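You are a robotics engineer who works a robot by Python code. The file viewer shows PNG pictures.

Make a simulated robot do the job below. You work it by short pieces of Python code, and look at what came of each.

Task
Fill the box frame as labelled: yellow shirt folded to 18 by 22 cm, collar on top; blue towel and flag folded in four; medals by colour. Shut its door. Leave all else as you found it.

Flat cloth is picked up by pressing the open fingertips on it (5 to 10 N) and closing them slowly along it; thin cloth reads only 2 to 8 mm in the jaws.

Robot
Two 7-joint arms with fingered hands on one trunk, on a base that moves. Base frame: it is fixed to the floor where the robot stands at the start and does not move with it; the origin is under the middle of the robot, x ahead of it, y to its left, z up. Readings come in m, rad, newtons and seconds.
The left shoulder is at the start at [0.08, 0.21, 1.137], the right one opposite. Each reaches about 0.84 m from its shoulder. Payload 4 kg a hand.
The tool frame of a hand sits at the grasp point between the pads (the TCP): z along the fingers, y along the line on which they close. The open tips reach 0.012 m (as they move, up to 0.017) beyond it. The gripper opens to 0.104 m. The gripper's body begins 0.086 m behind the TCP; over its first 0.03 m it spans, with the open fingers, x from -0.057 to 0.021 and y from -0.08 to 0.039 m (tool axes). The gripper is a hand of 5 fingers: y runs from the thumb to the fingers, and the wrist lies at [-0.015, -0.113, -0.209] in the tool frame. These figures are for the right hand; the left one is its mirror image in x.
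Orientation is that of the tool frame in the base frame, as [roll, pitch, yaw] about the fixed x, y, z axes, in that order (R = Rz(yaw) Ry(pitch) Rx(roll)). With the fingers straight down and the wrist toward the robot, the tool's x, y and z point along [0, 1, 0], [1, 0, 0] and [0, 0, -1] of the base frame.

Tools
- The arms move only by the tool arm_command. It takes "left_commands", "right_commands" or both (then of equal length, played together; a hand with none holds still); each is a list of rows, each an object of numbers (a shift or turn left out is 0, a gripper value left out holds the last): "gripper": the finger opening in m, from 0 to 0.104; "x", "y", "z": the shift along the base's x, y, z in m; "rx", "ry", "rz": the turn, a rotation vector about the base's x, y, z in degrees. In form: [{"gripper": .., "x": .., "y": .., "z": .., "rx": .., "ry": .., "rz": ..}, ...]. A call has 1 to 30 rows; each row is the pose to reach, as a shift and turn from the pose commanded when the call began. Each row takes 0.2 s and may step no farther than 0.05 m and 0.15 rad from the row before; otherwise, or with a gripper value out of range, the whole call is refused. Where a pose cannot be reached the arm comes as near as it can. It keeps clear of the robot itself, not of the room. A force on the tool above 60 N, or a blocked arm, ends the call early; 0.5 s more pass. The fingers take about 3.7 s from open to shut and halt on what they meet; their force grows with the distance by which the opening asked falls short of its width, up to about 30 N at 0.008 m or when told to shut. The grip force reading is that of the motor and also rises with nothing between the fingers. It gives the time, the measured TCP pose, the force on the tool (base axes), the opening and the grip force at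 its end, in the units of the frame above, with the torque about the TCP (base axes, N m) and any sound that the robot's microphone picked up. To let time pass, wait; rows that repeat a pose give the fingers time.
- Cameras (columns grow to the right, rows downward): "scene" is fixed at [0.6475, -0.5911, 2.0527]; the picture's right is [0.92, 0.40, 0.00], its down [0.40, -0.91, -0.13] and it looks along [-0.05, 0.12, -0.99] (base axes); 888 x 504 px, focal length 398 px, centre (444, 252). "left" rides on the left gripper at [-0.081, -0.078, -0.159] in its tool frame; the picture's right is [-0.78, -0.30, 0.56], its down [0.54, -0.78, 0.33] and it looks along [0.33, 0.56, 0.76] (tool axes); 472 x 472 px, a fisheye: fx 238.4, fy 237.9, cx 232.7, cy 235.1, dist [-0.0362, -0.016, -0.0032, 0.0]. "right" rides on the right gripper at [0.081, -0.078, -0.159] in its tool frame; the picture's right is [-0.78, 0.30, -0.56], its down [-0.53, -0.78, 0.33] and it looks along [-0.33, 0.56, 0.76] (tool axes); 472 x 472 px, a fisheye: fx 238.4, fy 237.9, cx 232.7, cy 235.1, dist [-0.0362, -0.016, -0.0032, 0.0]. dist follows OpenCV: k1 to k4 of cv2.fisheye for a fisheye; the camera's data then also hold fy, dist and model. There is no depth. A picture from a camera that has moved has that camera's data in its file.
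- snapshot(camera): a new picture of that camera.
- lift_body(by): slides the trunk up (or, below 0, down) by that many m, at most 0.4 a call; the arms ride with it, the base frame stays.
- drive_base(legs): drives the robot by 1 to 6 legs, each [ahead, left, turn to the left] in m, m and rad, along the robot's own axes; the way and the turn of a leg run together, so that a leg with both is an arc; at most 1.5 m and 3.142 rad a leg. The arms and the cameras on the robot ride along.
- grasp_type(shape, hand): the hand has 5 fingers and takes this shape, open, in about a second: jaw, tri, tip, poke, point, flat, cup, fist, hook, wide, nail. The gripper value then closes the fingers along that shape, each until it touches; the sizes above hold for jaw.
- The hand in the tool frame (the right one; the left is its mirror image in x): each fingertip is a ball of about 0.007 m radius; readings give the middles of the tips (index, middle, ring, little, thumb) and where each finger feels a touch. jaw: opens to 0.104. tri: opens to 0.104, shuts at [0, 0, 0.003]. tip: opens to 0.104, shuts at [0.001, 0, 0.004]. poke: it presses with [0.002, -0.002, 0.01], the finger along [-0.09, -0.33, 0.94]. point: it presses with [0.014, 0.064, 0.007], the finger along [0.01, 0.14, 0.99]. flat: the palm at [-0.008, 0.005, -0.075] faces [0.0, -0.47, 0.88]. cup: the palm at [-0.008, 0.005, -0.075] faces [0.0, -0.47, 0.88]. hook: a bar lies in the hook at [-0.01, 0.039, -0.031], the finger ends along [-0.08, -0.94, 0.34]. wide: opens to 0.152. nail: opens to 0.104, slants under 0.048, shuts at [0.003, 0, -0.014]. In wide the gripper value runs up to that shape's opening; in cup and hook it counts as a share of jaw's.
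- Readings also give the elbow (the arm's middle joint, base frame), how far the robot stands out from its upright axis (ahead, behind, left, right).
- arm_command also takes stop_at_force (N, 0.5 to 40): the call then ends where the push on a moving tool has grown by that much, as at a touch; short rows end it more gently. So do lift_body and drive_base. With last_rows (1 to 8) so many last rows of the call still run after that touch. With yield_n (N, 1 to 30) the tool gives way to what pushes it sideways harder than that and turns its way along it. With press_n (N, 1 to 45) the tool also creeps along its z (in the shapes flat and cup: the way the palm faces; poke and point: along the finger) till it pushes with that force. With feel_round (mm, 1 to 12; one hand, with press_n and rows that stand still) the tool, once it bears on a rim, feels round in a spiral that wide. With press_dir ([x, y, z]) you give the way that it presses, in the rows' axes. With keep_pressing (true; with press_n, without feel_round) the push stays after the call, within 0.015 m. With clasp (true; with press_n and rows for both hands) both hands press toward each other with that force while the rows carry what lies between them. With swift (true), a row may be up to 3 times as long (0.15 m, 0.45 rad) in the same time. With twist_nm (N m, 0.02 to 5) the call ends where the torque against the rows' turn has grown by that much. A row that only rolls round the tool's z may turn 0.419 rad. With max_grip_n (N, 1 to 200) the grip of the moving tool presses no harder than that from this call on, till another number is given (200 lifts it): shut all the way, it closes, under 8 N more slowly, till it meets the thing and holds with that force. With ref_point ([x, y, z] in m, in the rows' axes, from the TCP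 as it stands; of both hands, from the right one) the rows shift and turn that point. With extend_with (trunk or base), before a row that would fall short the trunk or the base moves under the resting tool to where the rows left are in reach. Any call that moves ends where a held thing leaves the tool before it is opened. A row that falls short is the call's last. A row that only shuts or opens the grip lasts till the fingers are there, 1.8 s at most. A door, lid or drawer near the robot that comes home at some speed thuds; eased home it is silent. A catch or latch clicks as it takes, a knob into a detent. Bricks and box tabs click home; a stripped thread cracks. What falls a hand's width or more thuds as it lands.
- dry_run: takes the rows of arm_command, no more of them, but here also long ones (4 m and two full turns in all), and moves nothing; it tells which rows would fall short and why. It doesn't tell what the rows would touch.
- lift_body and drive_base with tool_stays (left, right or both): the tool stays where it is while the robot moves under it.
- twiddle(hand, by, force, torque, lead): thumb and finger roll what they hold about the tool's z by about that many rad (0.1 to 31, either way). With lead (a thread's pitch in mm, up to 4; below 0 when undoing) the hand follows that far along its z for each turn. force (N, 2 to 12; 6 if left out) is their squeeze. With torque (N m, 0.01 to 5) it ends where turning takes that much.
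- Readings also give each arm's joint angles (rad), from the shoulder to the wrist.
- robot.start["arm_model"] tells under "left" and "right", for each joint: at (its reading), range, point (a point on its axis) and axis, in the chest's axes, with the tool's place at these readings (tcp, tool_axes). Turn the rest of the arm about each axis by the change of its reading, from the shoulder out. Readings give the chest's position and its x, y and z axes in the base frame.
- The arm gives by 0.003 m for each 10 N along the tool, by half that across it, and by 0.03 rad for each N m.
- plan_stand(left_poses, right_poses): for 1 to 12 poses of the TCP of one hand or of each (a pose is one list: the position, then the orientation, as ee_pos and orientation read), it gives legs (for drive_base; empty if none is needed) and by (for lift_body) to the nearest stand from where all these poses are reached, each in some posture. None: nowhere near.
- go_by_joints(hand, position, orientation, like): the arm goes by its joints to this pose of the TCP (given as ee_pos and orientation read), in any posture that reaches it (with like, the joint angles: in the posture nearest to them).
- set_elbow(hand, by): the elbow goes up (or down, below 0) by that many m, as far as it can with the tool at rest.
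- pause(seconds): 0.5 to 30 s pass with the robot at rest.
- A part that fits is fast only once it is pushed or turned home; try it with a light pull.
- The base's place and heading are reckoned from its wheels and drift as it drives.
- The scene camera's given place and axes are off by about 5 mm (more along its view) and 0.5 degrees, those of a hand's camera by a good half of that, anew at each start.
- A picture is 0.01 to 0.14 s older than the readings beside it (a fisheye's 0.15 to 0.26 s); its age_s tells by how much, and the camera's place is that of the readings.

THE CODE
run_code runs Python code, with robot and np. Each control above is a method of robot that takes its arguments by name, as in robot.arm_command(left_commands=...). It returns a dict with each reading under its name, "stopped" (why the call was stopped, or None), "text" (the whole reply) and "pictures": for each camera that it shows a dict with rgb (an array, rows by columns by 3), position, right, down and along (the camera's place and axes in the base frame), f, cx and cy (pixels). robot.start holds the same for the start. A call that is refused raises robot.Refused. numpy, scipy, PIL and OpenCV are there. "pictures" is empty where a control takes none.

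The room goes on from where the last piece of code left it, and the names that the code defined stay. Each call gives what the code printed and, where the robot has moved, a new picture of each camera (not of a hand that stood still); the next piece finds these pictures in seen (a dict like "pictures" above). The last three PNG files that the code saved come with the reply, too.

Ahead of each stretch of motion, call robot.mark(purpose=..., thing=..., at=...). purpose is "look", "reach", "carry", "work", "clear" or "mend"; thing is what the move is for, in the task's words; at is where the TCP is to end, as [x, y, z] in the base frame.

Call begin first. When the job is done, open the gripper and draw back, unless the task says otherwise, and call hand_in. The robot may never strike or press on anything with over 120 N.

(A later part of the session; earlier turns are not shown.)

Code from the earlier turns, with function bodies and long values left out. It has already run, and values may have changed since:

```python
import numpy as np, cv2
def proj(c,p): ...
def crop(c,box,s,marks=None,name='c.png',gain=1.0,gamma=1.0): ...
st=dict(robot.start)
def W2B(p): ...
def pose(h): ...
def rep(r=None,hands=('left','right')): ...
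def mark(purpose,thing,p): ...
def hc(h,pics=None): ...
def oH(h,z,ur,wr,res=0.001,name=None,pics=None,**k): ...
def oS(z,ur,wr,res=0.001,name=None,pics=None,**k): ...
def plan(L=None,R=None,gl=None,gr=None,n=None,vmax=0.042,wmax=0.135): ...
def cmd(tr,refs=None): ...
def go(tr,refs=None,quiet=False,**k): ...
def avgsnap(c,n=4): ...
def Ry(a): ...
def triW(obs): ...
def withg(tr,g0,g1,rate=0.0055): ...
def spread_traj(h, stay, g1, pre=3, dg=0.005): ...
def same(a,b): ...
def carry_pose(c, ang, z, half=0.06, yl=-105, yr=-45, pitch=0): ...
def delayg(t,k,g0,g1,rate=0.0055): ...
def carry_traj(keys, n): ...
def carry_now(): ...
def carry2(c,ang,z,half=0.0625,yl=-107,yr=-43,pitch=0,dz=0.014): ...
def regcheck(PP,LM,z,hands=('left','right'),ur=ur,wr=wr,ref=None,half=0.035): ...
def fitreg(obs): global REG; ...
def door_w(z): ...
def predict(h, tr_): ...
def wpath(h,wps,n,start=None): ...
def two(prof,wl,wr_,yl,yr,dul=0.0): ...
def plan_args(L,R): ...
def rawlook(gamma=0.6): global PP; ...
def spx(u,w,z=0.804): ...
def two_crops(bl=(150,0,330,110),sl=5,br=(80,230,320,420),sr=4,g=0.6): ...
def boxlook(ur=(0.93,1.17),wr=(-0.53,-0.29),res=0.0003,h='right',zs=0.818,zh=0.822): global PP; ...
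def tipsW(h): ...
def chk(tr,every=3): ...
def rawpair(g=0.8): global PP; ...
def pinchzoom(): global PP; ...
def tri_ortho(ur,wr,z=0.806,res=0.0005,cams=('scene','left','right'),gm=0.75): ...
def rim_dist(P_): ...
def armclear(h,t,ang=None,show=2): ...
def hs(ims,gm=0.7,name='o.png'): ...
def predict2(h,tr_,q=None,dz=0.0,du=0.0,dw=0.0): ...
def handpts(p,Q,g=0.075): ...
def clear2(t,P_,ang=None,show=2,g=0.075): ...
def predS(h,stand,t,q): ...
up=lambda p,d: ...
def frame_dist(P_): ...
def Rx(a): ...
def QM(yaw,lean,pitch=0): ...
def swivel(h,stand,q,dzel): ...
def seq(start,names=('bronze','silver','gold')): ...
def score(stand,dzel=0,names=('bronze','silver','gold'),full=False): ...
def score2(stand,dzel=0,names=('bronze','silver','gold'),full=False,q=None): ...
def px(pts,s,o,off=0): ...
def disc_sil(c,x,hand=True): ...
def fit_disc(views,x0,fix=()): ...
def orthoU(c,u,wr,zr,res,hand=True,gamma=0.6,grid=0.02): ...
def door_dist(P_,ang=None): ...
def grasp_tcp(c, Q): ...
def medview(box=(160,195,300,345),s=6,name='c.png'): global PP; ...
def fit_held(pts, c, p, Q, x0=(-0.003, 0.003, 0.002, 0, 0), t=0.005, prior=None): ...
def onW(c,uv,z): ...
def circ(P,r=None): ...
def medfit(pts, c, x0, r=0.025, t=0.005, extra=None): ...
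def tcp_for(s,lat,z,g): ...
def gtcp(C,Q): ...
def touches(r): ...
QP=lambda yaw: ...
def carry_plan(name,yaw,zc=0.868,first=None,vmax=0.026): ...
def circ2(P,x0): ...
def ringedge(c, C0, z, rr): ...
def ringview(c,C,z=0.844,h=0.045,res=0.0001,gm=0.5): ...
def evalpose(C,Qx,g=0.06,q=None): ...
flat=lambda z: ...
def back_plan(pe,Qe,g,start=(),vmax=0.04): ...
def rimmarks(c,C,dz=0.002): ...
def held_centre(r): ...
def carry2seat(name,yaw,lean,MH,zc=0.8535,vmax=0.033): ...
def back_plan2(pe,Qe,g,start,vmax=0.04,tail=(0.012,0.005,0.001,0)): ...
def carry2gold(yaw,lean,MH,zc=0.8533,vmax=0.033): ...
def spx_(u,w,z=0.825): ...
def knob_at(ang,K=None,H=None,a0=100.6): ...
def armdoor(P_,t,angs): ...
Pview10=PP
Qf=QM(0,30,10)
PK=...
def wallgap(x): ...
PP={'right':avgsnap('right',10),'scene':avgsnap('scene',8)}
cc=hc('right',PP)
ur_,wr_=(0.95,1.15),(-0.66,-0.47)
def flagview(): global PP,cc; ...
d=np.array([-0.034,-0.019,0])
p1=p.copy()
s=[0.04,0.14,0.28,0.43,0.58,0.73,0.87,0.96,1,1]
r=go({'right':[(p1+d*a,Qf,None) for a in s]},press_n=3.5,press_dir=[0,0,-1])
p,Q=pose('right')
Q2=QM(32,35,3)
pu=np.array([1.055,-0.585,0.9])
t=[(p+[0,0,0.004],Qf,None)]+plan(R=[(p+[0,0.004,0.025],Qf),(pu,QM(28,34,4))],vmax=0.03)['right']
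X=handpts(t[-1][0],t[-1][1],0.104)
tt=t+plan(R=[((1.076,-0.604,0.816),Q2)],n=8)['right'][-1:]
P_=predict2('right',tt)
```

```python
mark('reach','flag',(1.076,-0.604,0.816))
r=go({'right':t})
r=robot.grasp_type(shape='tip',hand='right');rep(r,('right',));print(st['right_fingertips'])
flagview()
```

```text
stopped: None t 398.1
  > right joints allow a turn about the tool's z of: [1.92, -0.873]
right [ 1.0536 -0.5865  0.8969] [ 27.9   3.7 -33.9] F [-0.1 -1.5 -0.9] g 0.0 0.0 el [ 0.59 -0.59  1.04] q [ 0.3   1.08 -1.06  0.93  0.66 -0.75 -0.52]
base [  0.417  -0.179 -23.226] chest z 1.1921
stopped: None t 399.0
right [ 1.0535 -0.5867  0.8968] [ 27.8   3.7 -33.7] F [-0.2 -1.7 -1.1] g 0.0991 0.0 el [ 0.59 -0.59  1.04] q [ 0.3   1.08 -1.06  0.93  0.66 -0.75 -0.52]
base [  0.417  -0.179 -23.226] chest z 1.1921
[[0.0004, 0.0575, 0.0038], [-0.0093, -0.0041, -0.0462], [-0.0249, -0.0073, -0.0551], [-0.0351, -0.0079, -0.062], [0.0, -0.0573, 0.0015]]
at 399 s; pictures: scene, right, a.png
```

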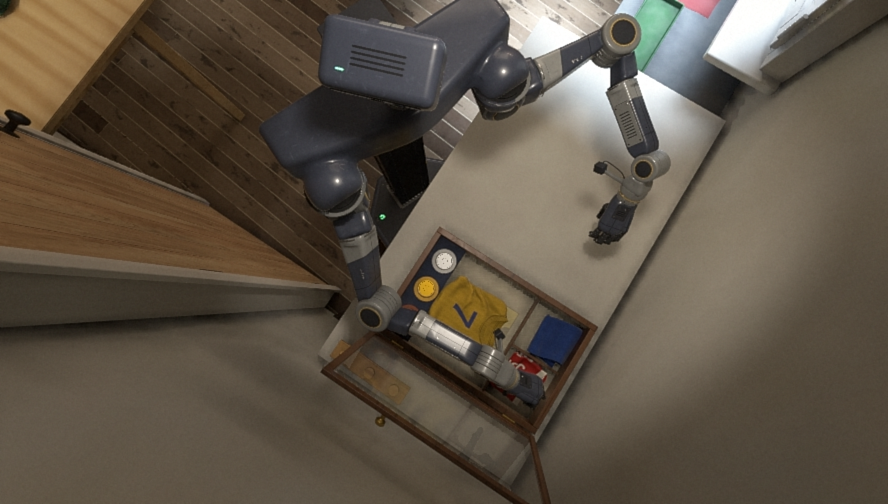

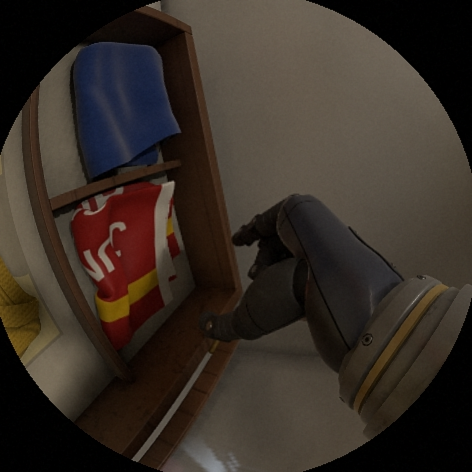

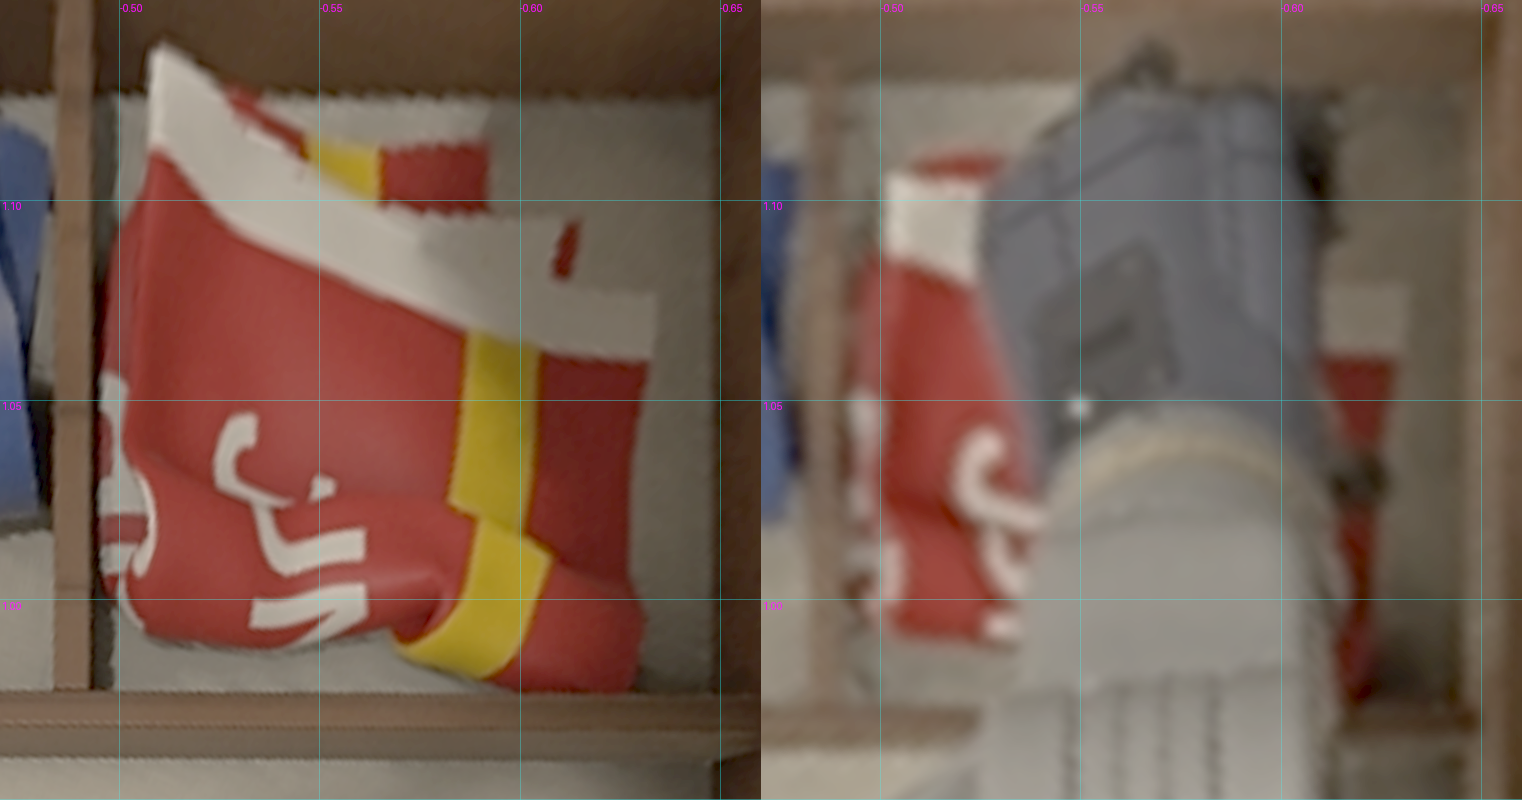

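```python
A_=np.array([1.1068,-0.583]);B_=np.array([1.048,-0.6222]);dv=A_-B_;yaw2=np.degrees(np.arctan2(dv[1],dv[0]));g2=np.linalg.norm(dv)-0.015
Q2=QM(yaw2,35,0.8);M2=np.array([0.0003,0,0.0036]);p2=np.r_[(A_+B_)/2,0.818]-Q2@M2;print(yaw2,g2,p2)
p,Q=pose('right')
t=plan(R=[((1.068,-0.594,0.88),Q2),(p2+[-0.002,0.002,0.028],Q2),(p2+[0,0,0.012],Q2)],n=10)['right']
t=withg(t,0.099,g2,0.0056)+[(p2+[0,0,0.005],Q2,g2),(p2+[0,0,0.001],Q2,g2),(p2,Q2,g2)]
for i,(p_,Q_,g_) in enumerate(t):
    gl=t[max(i-1,0)][2];I_=p_+Q_@[0,gl/2+0.0075,0.004];T_=p_+Q_@[0,-gl/2-0.0075,0.003];print(np.round(I_,3),np.round(T_,3),round(g_,3))
P_=predict2('right',t);print(armdoor(P_,t,[100.6]*len(t)))
print(robot.dry_run(**cmd({'right':t}))['text'].split('\n')[0])
```

```text
33.69006752597981 0.05566880499909417 [ 1.0764 -0.6011  0.8211]
[ 1.105 -0.564  0.895] [ 1.01  -0.615  0.889] 0.093
[ 1.108 -0.565  0.891] [ 1.014 -0.618  0.887] 0.088
[ 1.109 -0.567  0.885] [ 1.022 -0.62   0.883] 0.082
[ 1.11  -0.569  0.878] [ 1.028 -0.622  0.877] 0.077
[ 1.11  -0.572  0.869] [ 1.033 -0.623  0.869] 0.071
[ 1.109 -0.575  0.859] [ 1.038 -0.623  0.859] 0.065
[ 1.109 -0.578  0.849] [ 1.041 -0.622  0.849] 0.06
[ 1.108 -0.581  0.841] [ 1.045 -0.622  0.841] 0.056
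[ 1.107 -0.583  0.835] [ 1.047 -0.622  0.835] 0.056
[ 1.107 -0.583  0.83 ] [ 1.048 -0.622  0.83 ] 0.056
[ 1.107 -0.583  0.823] [ 1.048 -0.622  0.823] 0.056
[ 1.107 -0.583  0.819] [ 1.048 -0.622  0.819] 0.056
[ 1.107 -0.583  0.818] [ 1.048 -0.622  0.818] 0.056
door 0.053 wall 0.212 frame 0.320 err 0.0002 q6max 0.73 q4 0.49..0.88
every row is in reach
at 399 s; pictures: scene
```

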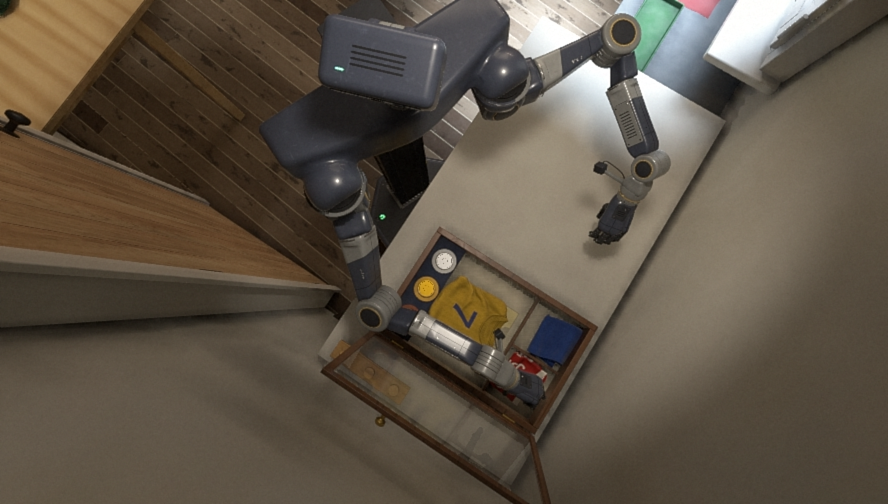

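```python
mark('reach','flag',p2)
r=go({'right':t});touches(r)
flagview()
p,Q=pose('right');T_=p+np.array(st['right_fingertips'])[[0,4]]@Q.T
crop(PP['right'],(120,170,290,370),5,proj(cc,W2B(np.c_[T_[:,:2],[0.807,0.807]])),'b.png',gamma=0.5)
```

```text
stopped: None t 401.9
  > right joints allow a turn about the tool's z of: [0.0, -0.349]
right [ 1.0768 -0.6009  0.8206] [ 33.6   0.9 -35.3] F [ 1.6 -1.7  0.2] g 0.0562 0.1 el [ 0.62 -0.56  1.04] q [ 0.15  1.09 -1.05  0.52  0.96 -0.51 -0.94]
base [  0.417  -0.179 -23.226] chest z 1.1922
tips W [[1.1069, -0.5833, 0.8175], [1.0622, -0.5877, 0.8636], [1.0637, -0.5957, 0.8785], [1.0653, -0.5999, 0.8913], [1.0481, -0.6227, 0.818]]
tips tool [[0.0004, 0.0348, 0.0042], [-0.0093, -0.0041, -0.0462], [-0.0241, -0.0071, -0.054], [-0.0351, -0.0079, -0.062], [-0.0007, -0.036, 0.003]]
touch None
at 402 s; pictures: scene, right, a.png, b.png
```

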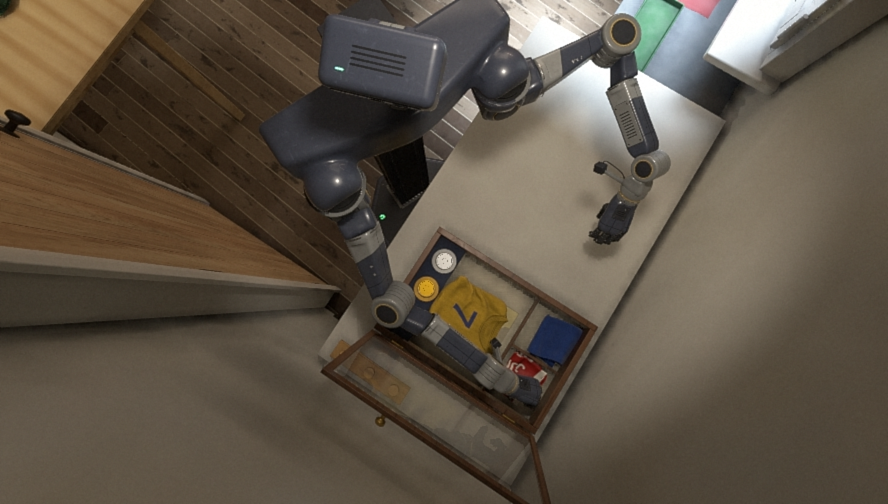

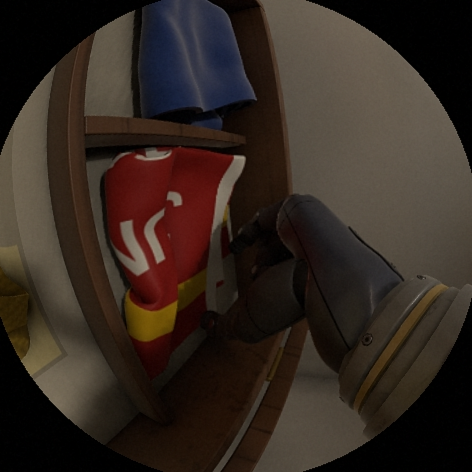

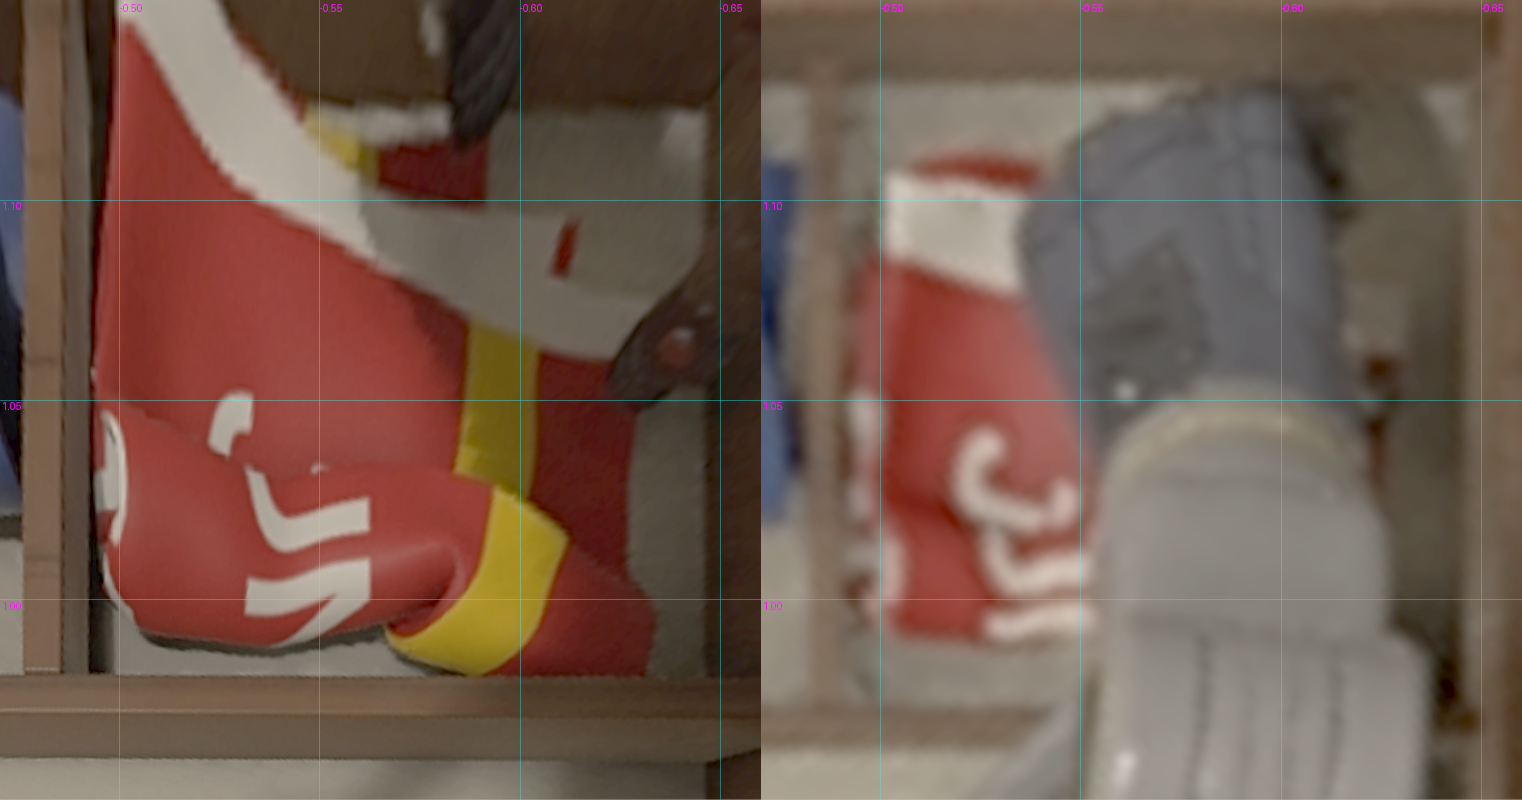

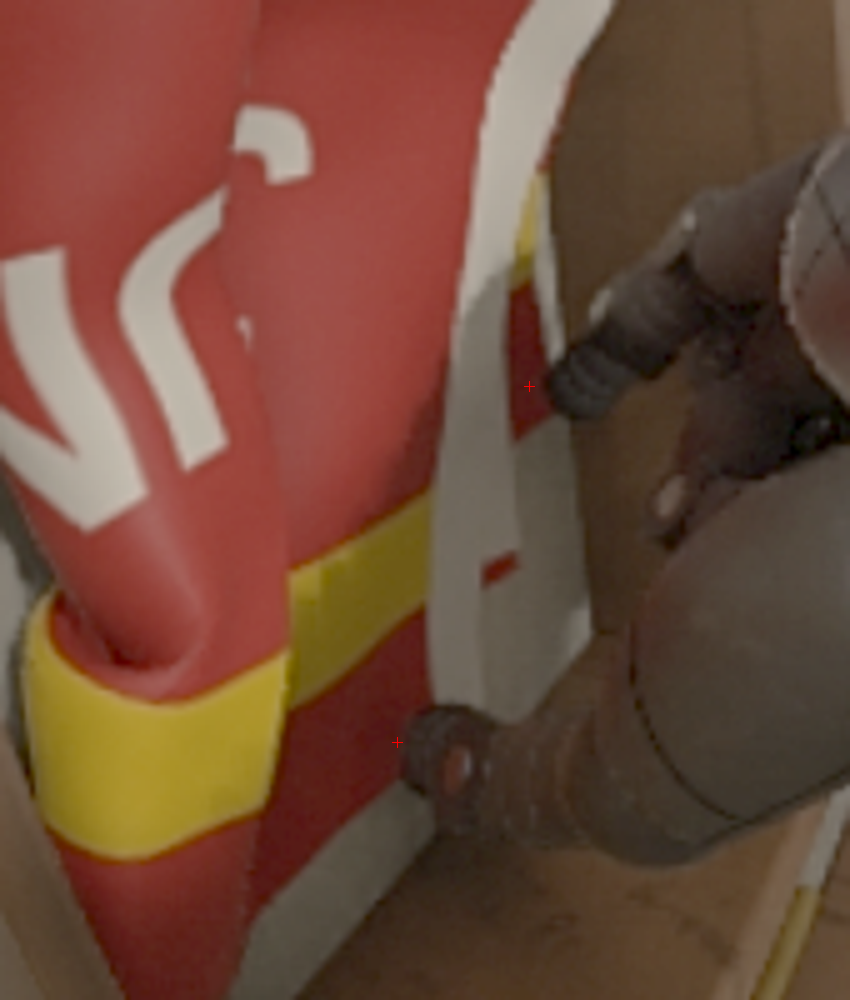

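```python
p3=p2+[0,0,-0.004]
mark('work','flag',p3)
gs=[g2]*3+[0.0525,0.049,0.0455,0.042,0.0385,0.035,0.032,0.030,0.030]
r=go({'right':[(p3,Q2,g_) for g_ in gs]},press_n=6,press_dir=[0,0,-1],max_grip_n=200);touches(r)
flagview()
crop(PP['right'],(120,170,290,370),5,None,'b.png',gamma=0.5)
```

```text
stopped: None t 407.6
  > right joints allow a turn about the tool's z of: [0.0, -0.349]
right [ 1.0778 -0.6013  0.8158] [ 33.6   0.9 -35.1] F [ 1.2 -0.2  5.8] g 0.0309 20.5 el [ 0.62 -0.56  1.04] q [ 0.13  1.09 -1.03  0.48  1.   -0.5  -0.99]
base [  0.417  -0.179 -23.226] chest z 1.1922
tips W [[1.0927, -0.5926, 0.8132], [1.0626, -0.5851, 0.8605], [1.0649, -0.5953, 0.8769], [1.066, -0.6005, 0.8881], [1.0625, -0.6137, 0.8144]]
tips tool [[0.0008, 0.0172, 0.0029], [-0.0078, -0.0029, -0.0492], [-0.0253, -0.0064, -0.0571], [-0.0358, -0.0082, -0.0634], [-0.0009, -0.0196, 0.0019]]
touch [[0.0041, 0.0192, 0.0109], None, None, None, [0.0023, -0.023, 0.0108]]
at 408 s; pictures: scene, right, a.png, b.png
```

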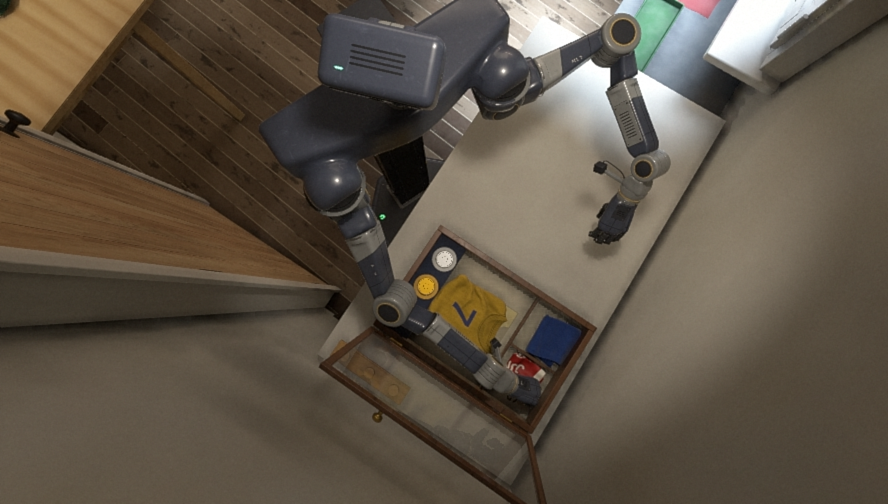

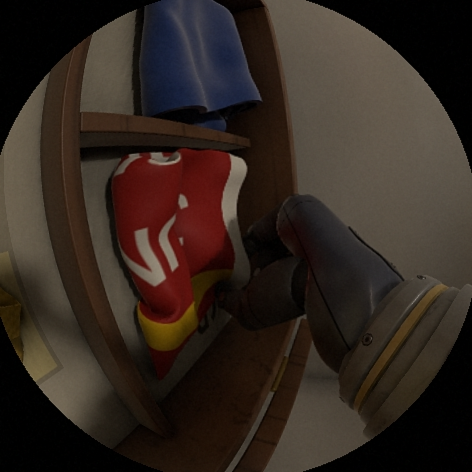

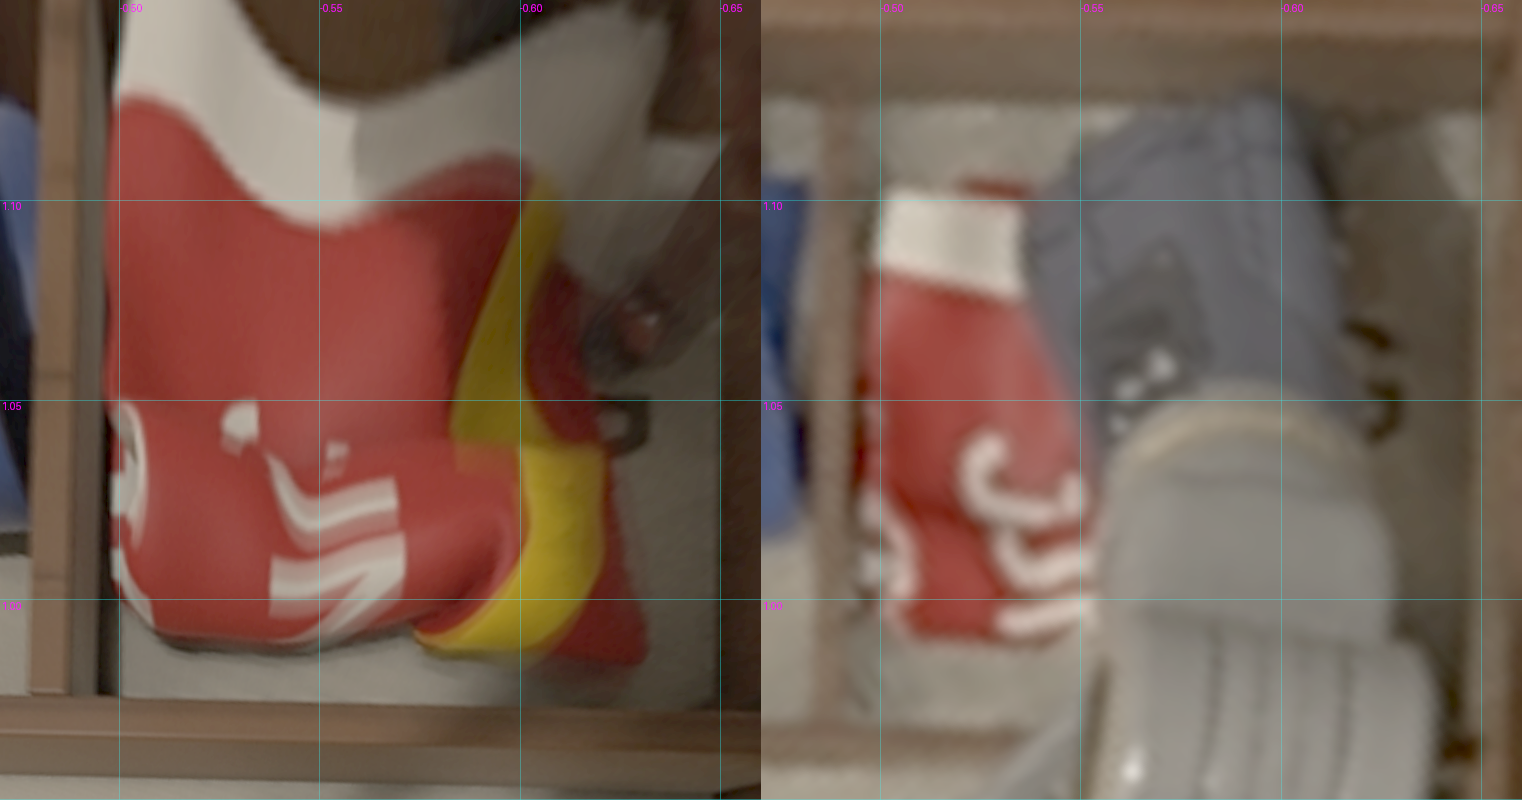

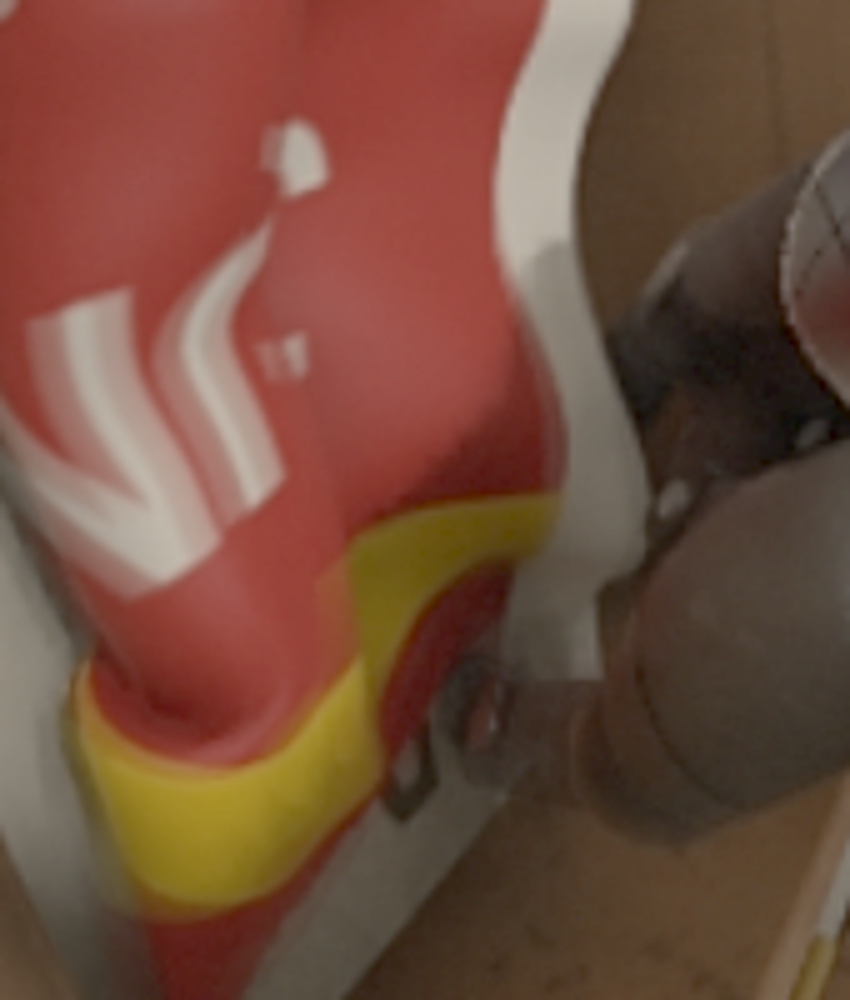

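```python
r=robot.pause(seconds=0.5);rep(r,('right',));touches(r);print(r['text'][-900:])
PP={'right':avgsnap('right',4),'scene':avgsnap('scene',8),'left':avgsnap('left',4)};cc=hc('right',PP)
crop(PP['right'],(60,100,320,440),3,None,'b.png',gamma=0.5)
hs([oS(0.867,(0.5,1.2),(-0.86,-0.28),0.001,None,V)[0] for V in (Pview10,PP)],0.75,'a.png')
```

```text
stopped: None t 412.0
right [ 1.0776 -0.6009  0.8161] [ 33.6   1.  -35. ] F [-1.6 -0.1  7.1] g 0.013 0.8 el [ 0.62 -0.56  1.04] q [ 0.13  1.09 -1.03  0.48  1.   -0.5  -0.98]
base [  0.417  -0.179 -23.226] chest z 1.1922
tips W [[1.0861, -0.5966, 0.8123], [1.0619, -0.5863, 0.8611], [1.0646, -0.5946, 0.8773], [1.066, -0.5993, 0.8899], [1.0674, -0.6102, 0.8159]]
tips tool [[0.0013, 0.0094, 0.0039], [-0.0088, -0.0042, -0.0489], [-0.025, -0.0063, -0.0573], [-0.0361, -0.0075, -0.065], [-0.0018, -0.0137, 0.0012]]
touch [[0.0034, 0.011, 0.0116], None, None, None, [0.0017, -0.015, 0.012]]
 -0.941]
left_elbow: [0.767, 0.099, 1.187]
right_ee_pos: [0.9631, -0.7776, 0.8161]
right_orientation: [3.12, 0.611, 1.977]
right_contact_force: [-1.6, 0.2, 7.1]
right_mean force: [-1.66, 0.16, 7.11]
right_ft_torque: [0.09, -0.02, -0.17]
right_grip_width: 0.013
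right_gripper_force: 0.8
right_shape: tip
right_fingertips: [[0.0013, 0.0094, 0.0039], [-0.0088, -0.0042, -0.0489], [-0.025, -0.0063, -0.0573], [-0.0361, -0.0075, -0.065], [-0.0018, -0.0137, 0.0012]]
right_touch: [[0.0034, 0.011, 0.0116], -, -, -, [0.0017, -0.015, 0.012]]
right_joint angles: [0.134, 1.087, -1.035, 0.482, 0.998, -0.496, -0.984]
right_elbow: [0.522, -0.657, 1.044]
trunk travel left (down, up): [-0.567, 0.273]
robot x, y, heading: [0.3821, -0.2519, -0.573]
stands out: [0.8, 0.27, 0.56, 0.33]
chest position: [0.3844, -0.2545, 1.1922]
chest axes: [[0.8402, -0.5423, -0.0017], [0.5423, 0.8402, -0.0011], [0.002, 0.0, 1.0]]
at 413 s; pictures: scene, right, b.png, a.png
```

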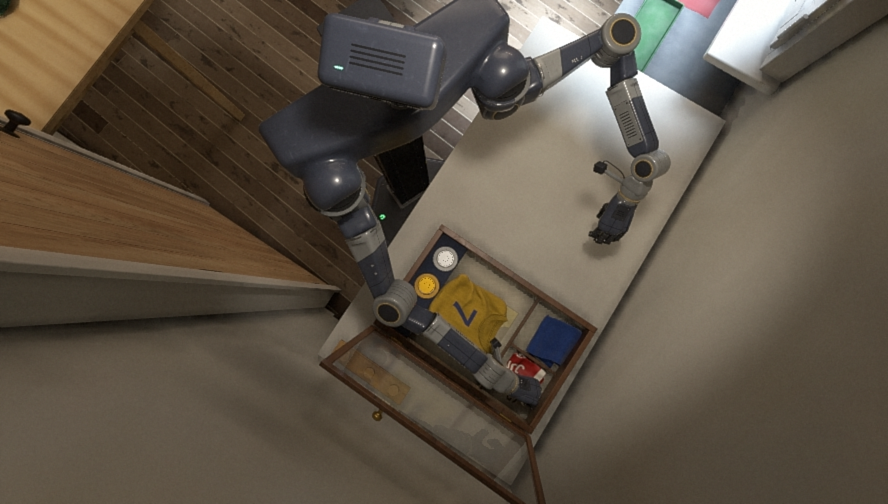

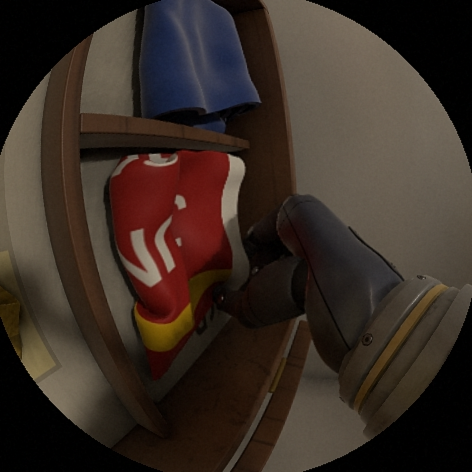

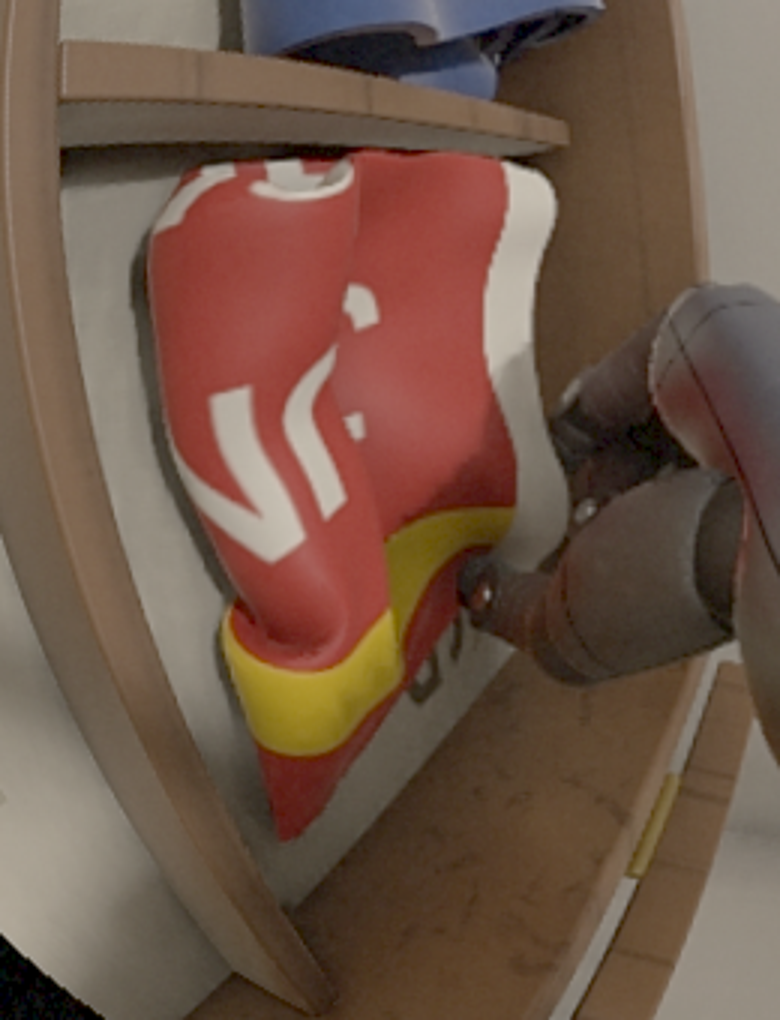

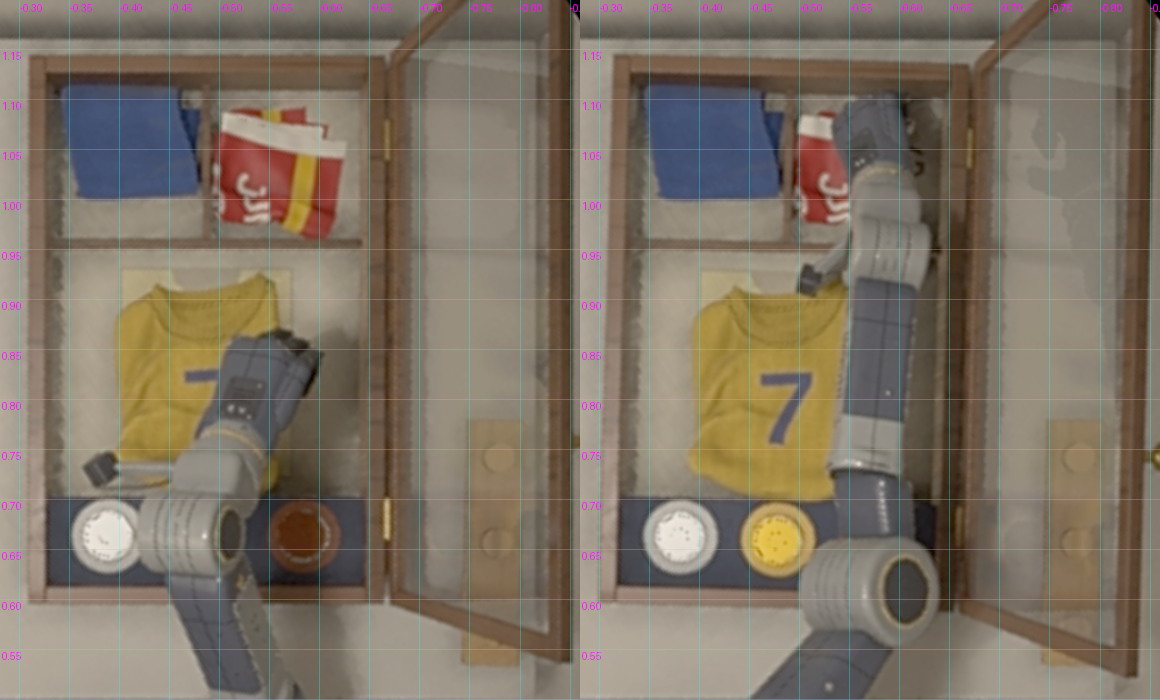

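```python
p,Q=pose('right')
mark('clear','flag',p+[-0.008,0.004,0.05])
t=[(p+[0,0,0.003],Q2,0.018),(p+[0,0,0.006],Q2,0.024),(p+[0,0,0.008],Q2,0.030),(p+[0,0,0.011],Q2,0.036),(p+[-0.001,0,0.016],Q2,0.042),(p+[-0.002,0.001,0.025],Q2,0.046),(p+[-0.005,0.002,0.037],Q2,0.046),(p+[-0.007,0.003,0.046],Q2,0.046),(p+[-0.008,0.004,0.05],Q2,0.046)]
r=go({'right':t});touches(r)
flagview()
crop(PP['right'],(40,100,300,400),3,None,'b.png',gamma=0.5)
```

```text
stopped: None t 415.0
  > right joints allow a turn about the tool's z of: [1.745, -0.524]
right [ 1.0688 -0.5973  0.8624] [ 33.6   0.9 -34.7] F [ 0.1 -1.2 -1.5] g 0.0445 0.0 el [ 0.61 -0.58  1.05] q [ 0.23  1.1  -1.06  0.71  0.87 -0.64 -0.81]
base [  0.417  -0.179 -23.226] chest z 1.1922
tips W [[1.0953, -0.5818, 0.8592], [1.0538, -0.5831, 0.9064], [1.0547, -0.5925, 0.9221], [1.0565, -0.5984, 0.9341], [1.0441, -0.6161, 0.8593]]
tips tool [[0.0006, 0.0306, 0.0041], [-0.0086, -0.0039, -0.0477], [-0.0244, -0.0081, -0.0559], [-0.0361, -0.0096, -0.0624], [-0.0002, -0.031, 0.0033]]
touch None
at 415 s; pictures: scene, right, a.png, b.png
```

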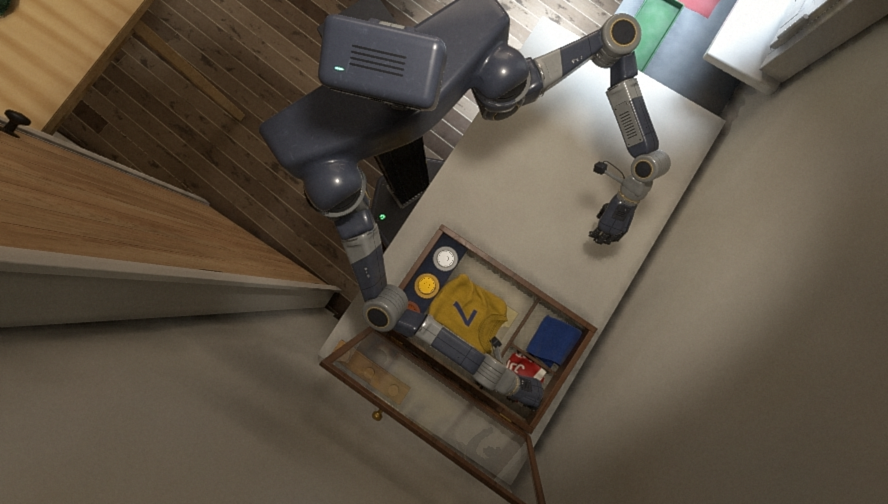

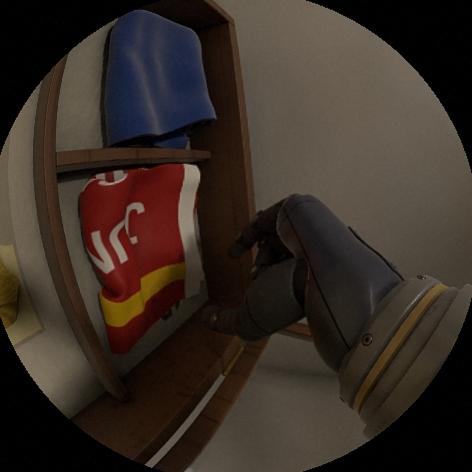

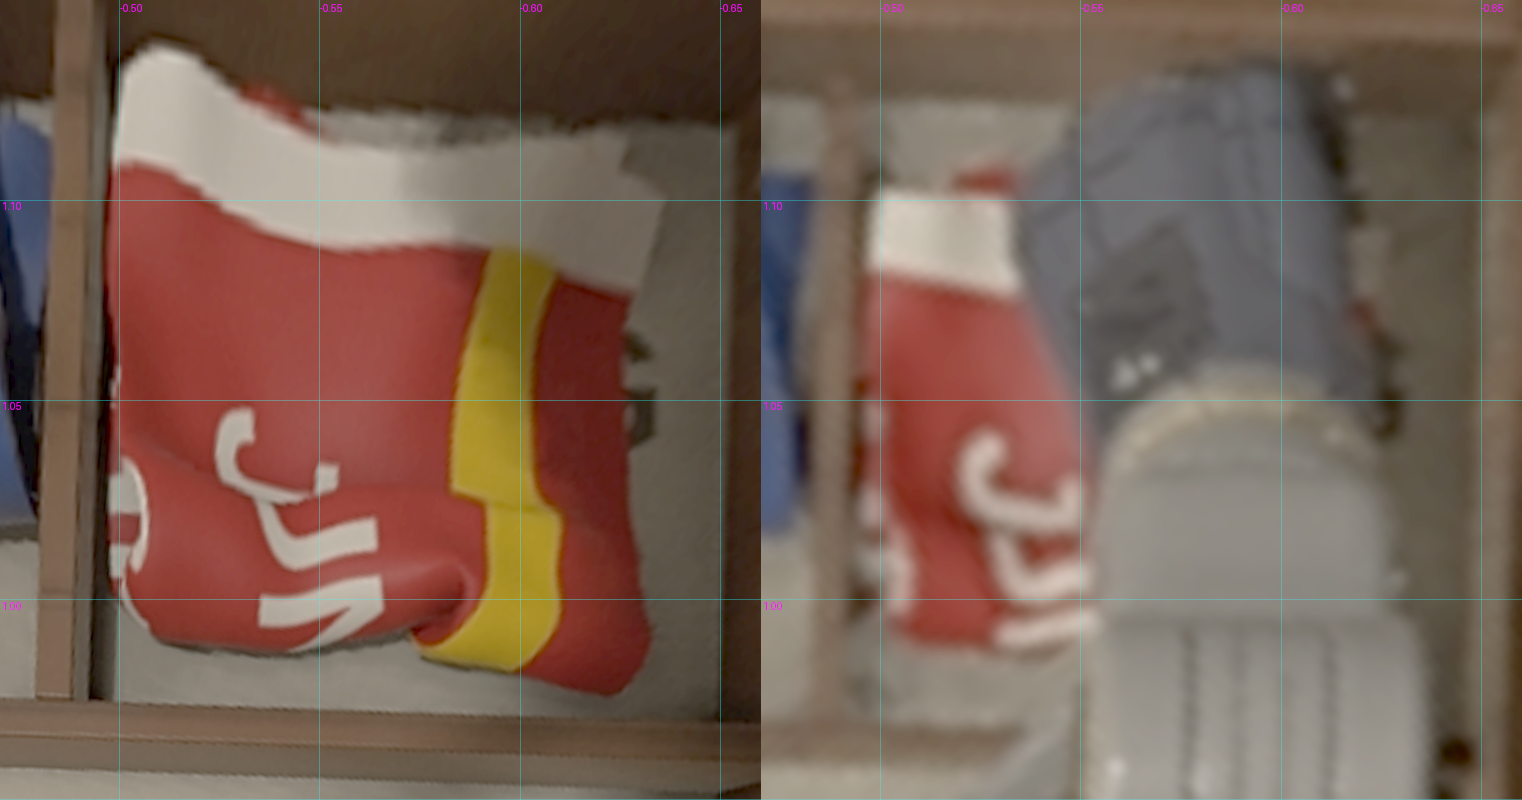

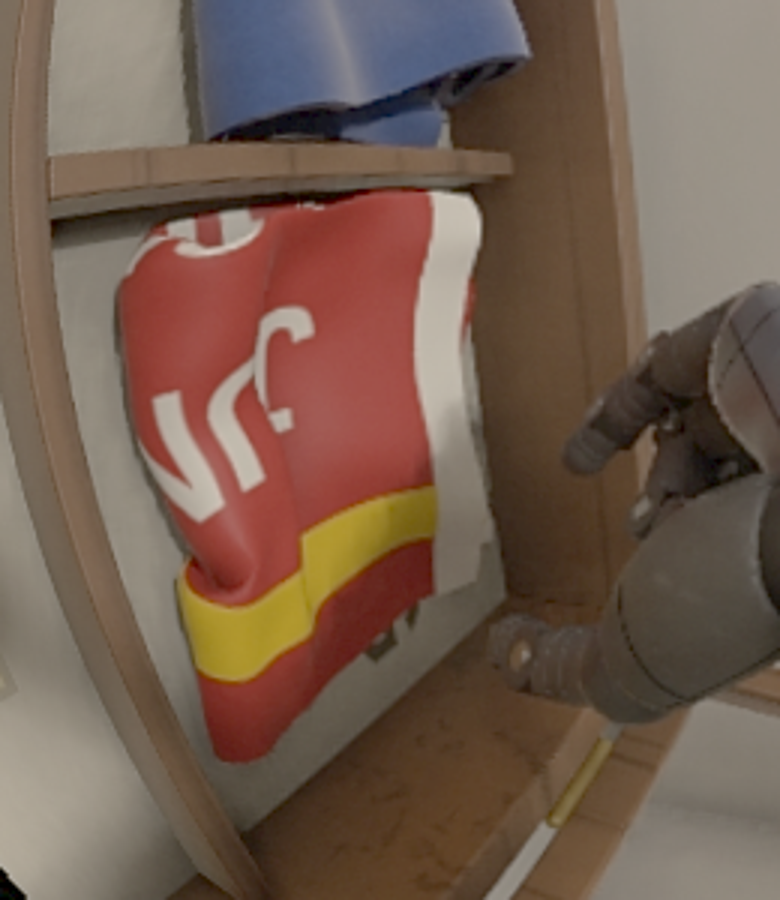

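```python
p,Q=pose('right')
t=plan(R=[(p+[-0.02,0.008,0.04],Q),((0.97,-0.565,0.965),QM(20,24,3)),((0.88,-0.545,1.03),QM(8,12,5))],vmax=0.04)['right']
P_=predict2('right',t);print(armdoor(P_,t,[100.6]*len(t)),len(t),np.round([x[0] for x in P_[::2]],2).tolist())
txt=robot.dry_run(**cmd({'right':t}))['text'].split('\n')[0];print(txt)
mark('clear','flag',t[-1][0])
r=go({'right':t})
PP={'right':avgsnap('right',6),'scene':avgsnap('scene',16)};cc=hc('right',PP)
oS(0.812,(0.94,1.16),(-0.68,-0.29),0.0003,None,PP)[0].save('b.png')
uv=proj(cc,W2B(np.array([1.04,-0.56,0.82]))).astype(int);crop(PP['right'],(uv[0]-60,uv[1]-60,uv[0]+60,uv[1]+60),7,None,'a.png',gamma=0.55)
```

```text
door 0.027 wall 0.164 frame 0.239 err 0.0001 q6max 1.51 q4 0.78..1.72 9 [[0.61, -0.58, 1.05], [0.59, -0.6, 1.05], [0.56, -0.62, 1.04], [0.54, -0.63, 1.04], [0.53, -0.63, 1.04]]
every row is in reach
stopped: None t 417.3
  > right joints allow a turn about the tool's z of: [1.222, -2.793]
right [ 0.8788 -0.5452  1.0298] [  8.1   4.7 -12.2] F [ 2.2 -0.5 -1.2] g 0.0445 0.1 el [ 0.53 -0.63  1.04] q [ 0.61  1.08 -0.92  1.72  0.75 -1.52  0.06]
base [  0.417  -0.179 -23.226] chest z 1.1923
at 417 s; pictures: scene, right, b.png, a.png
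```

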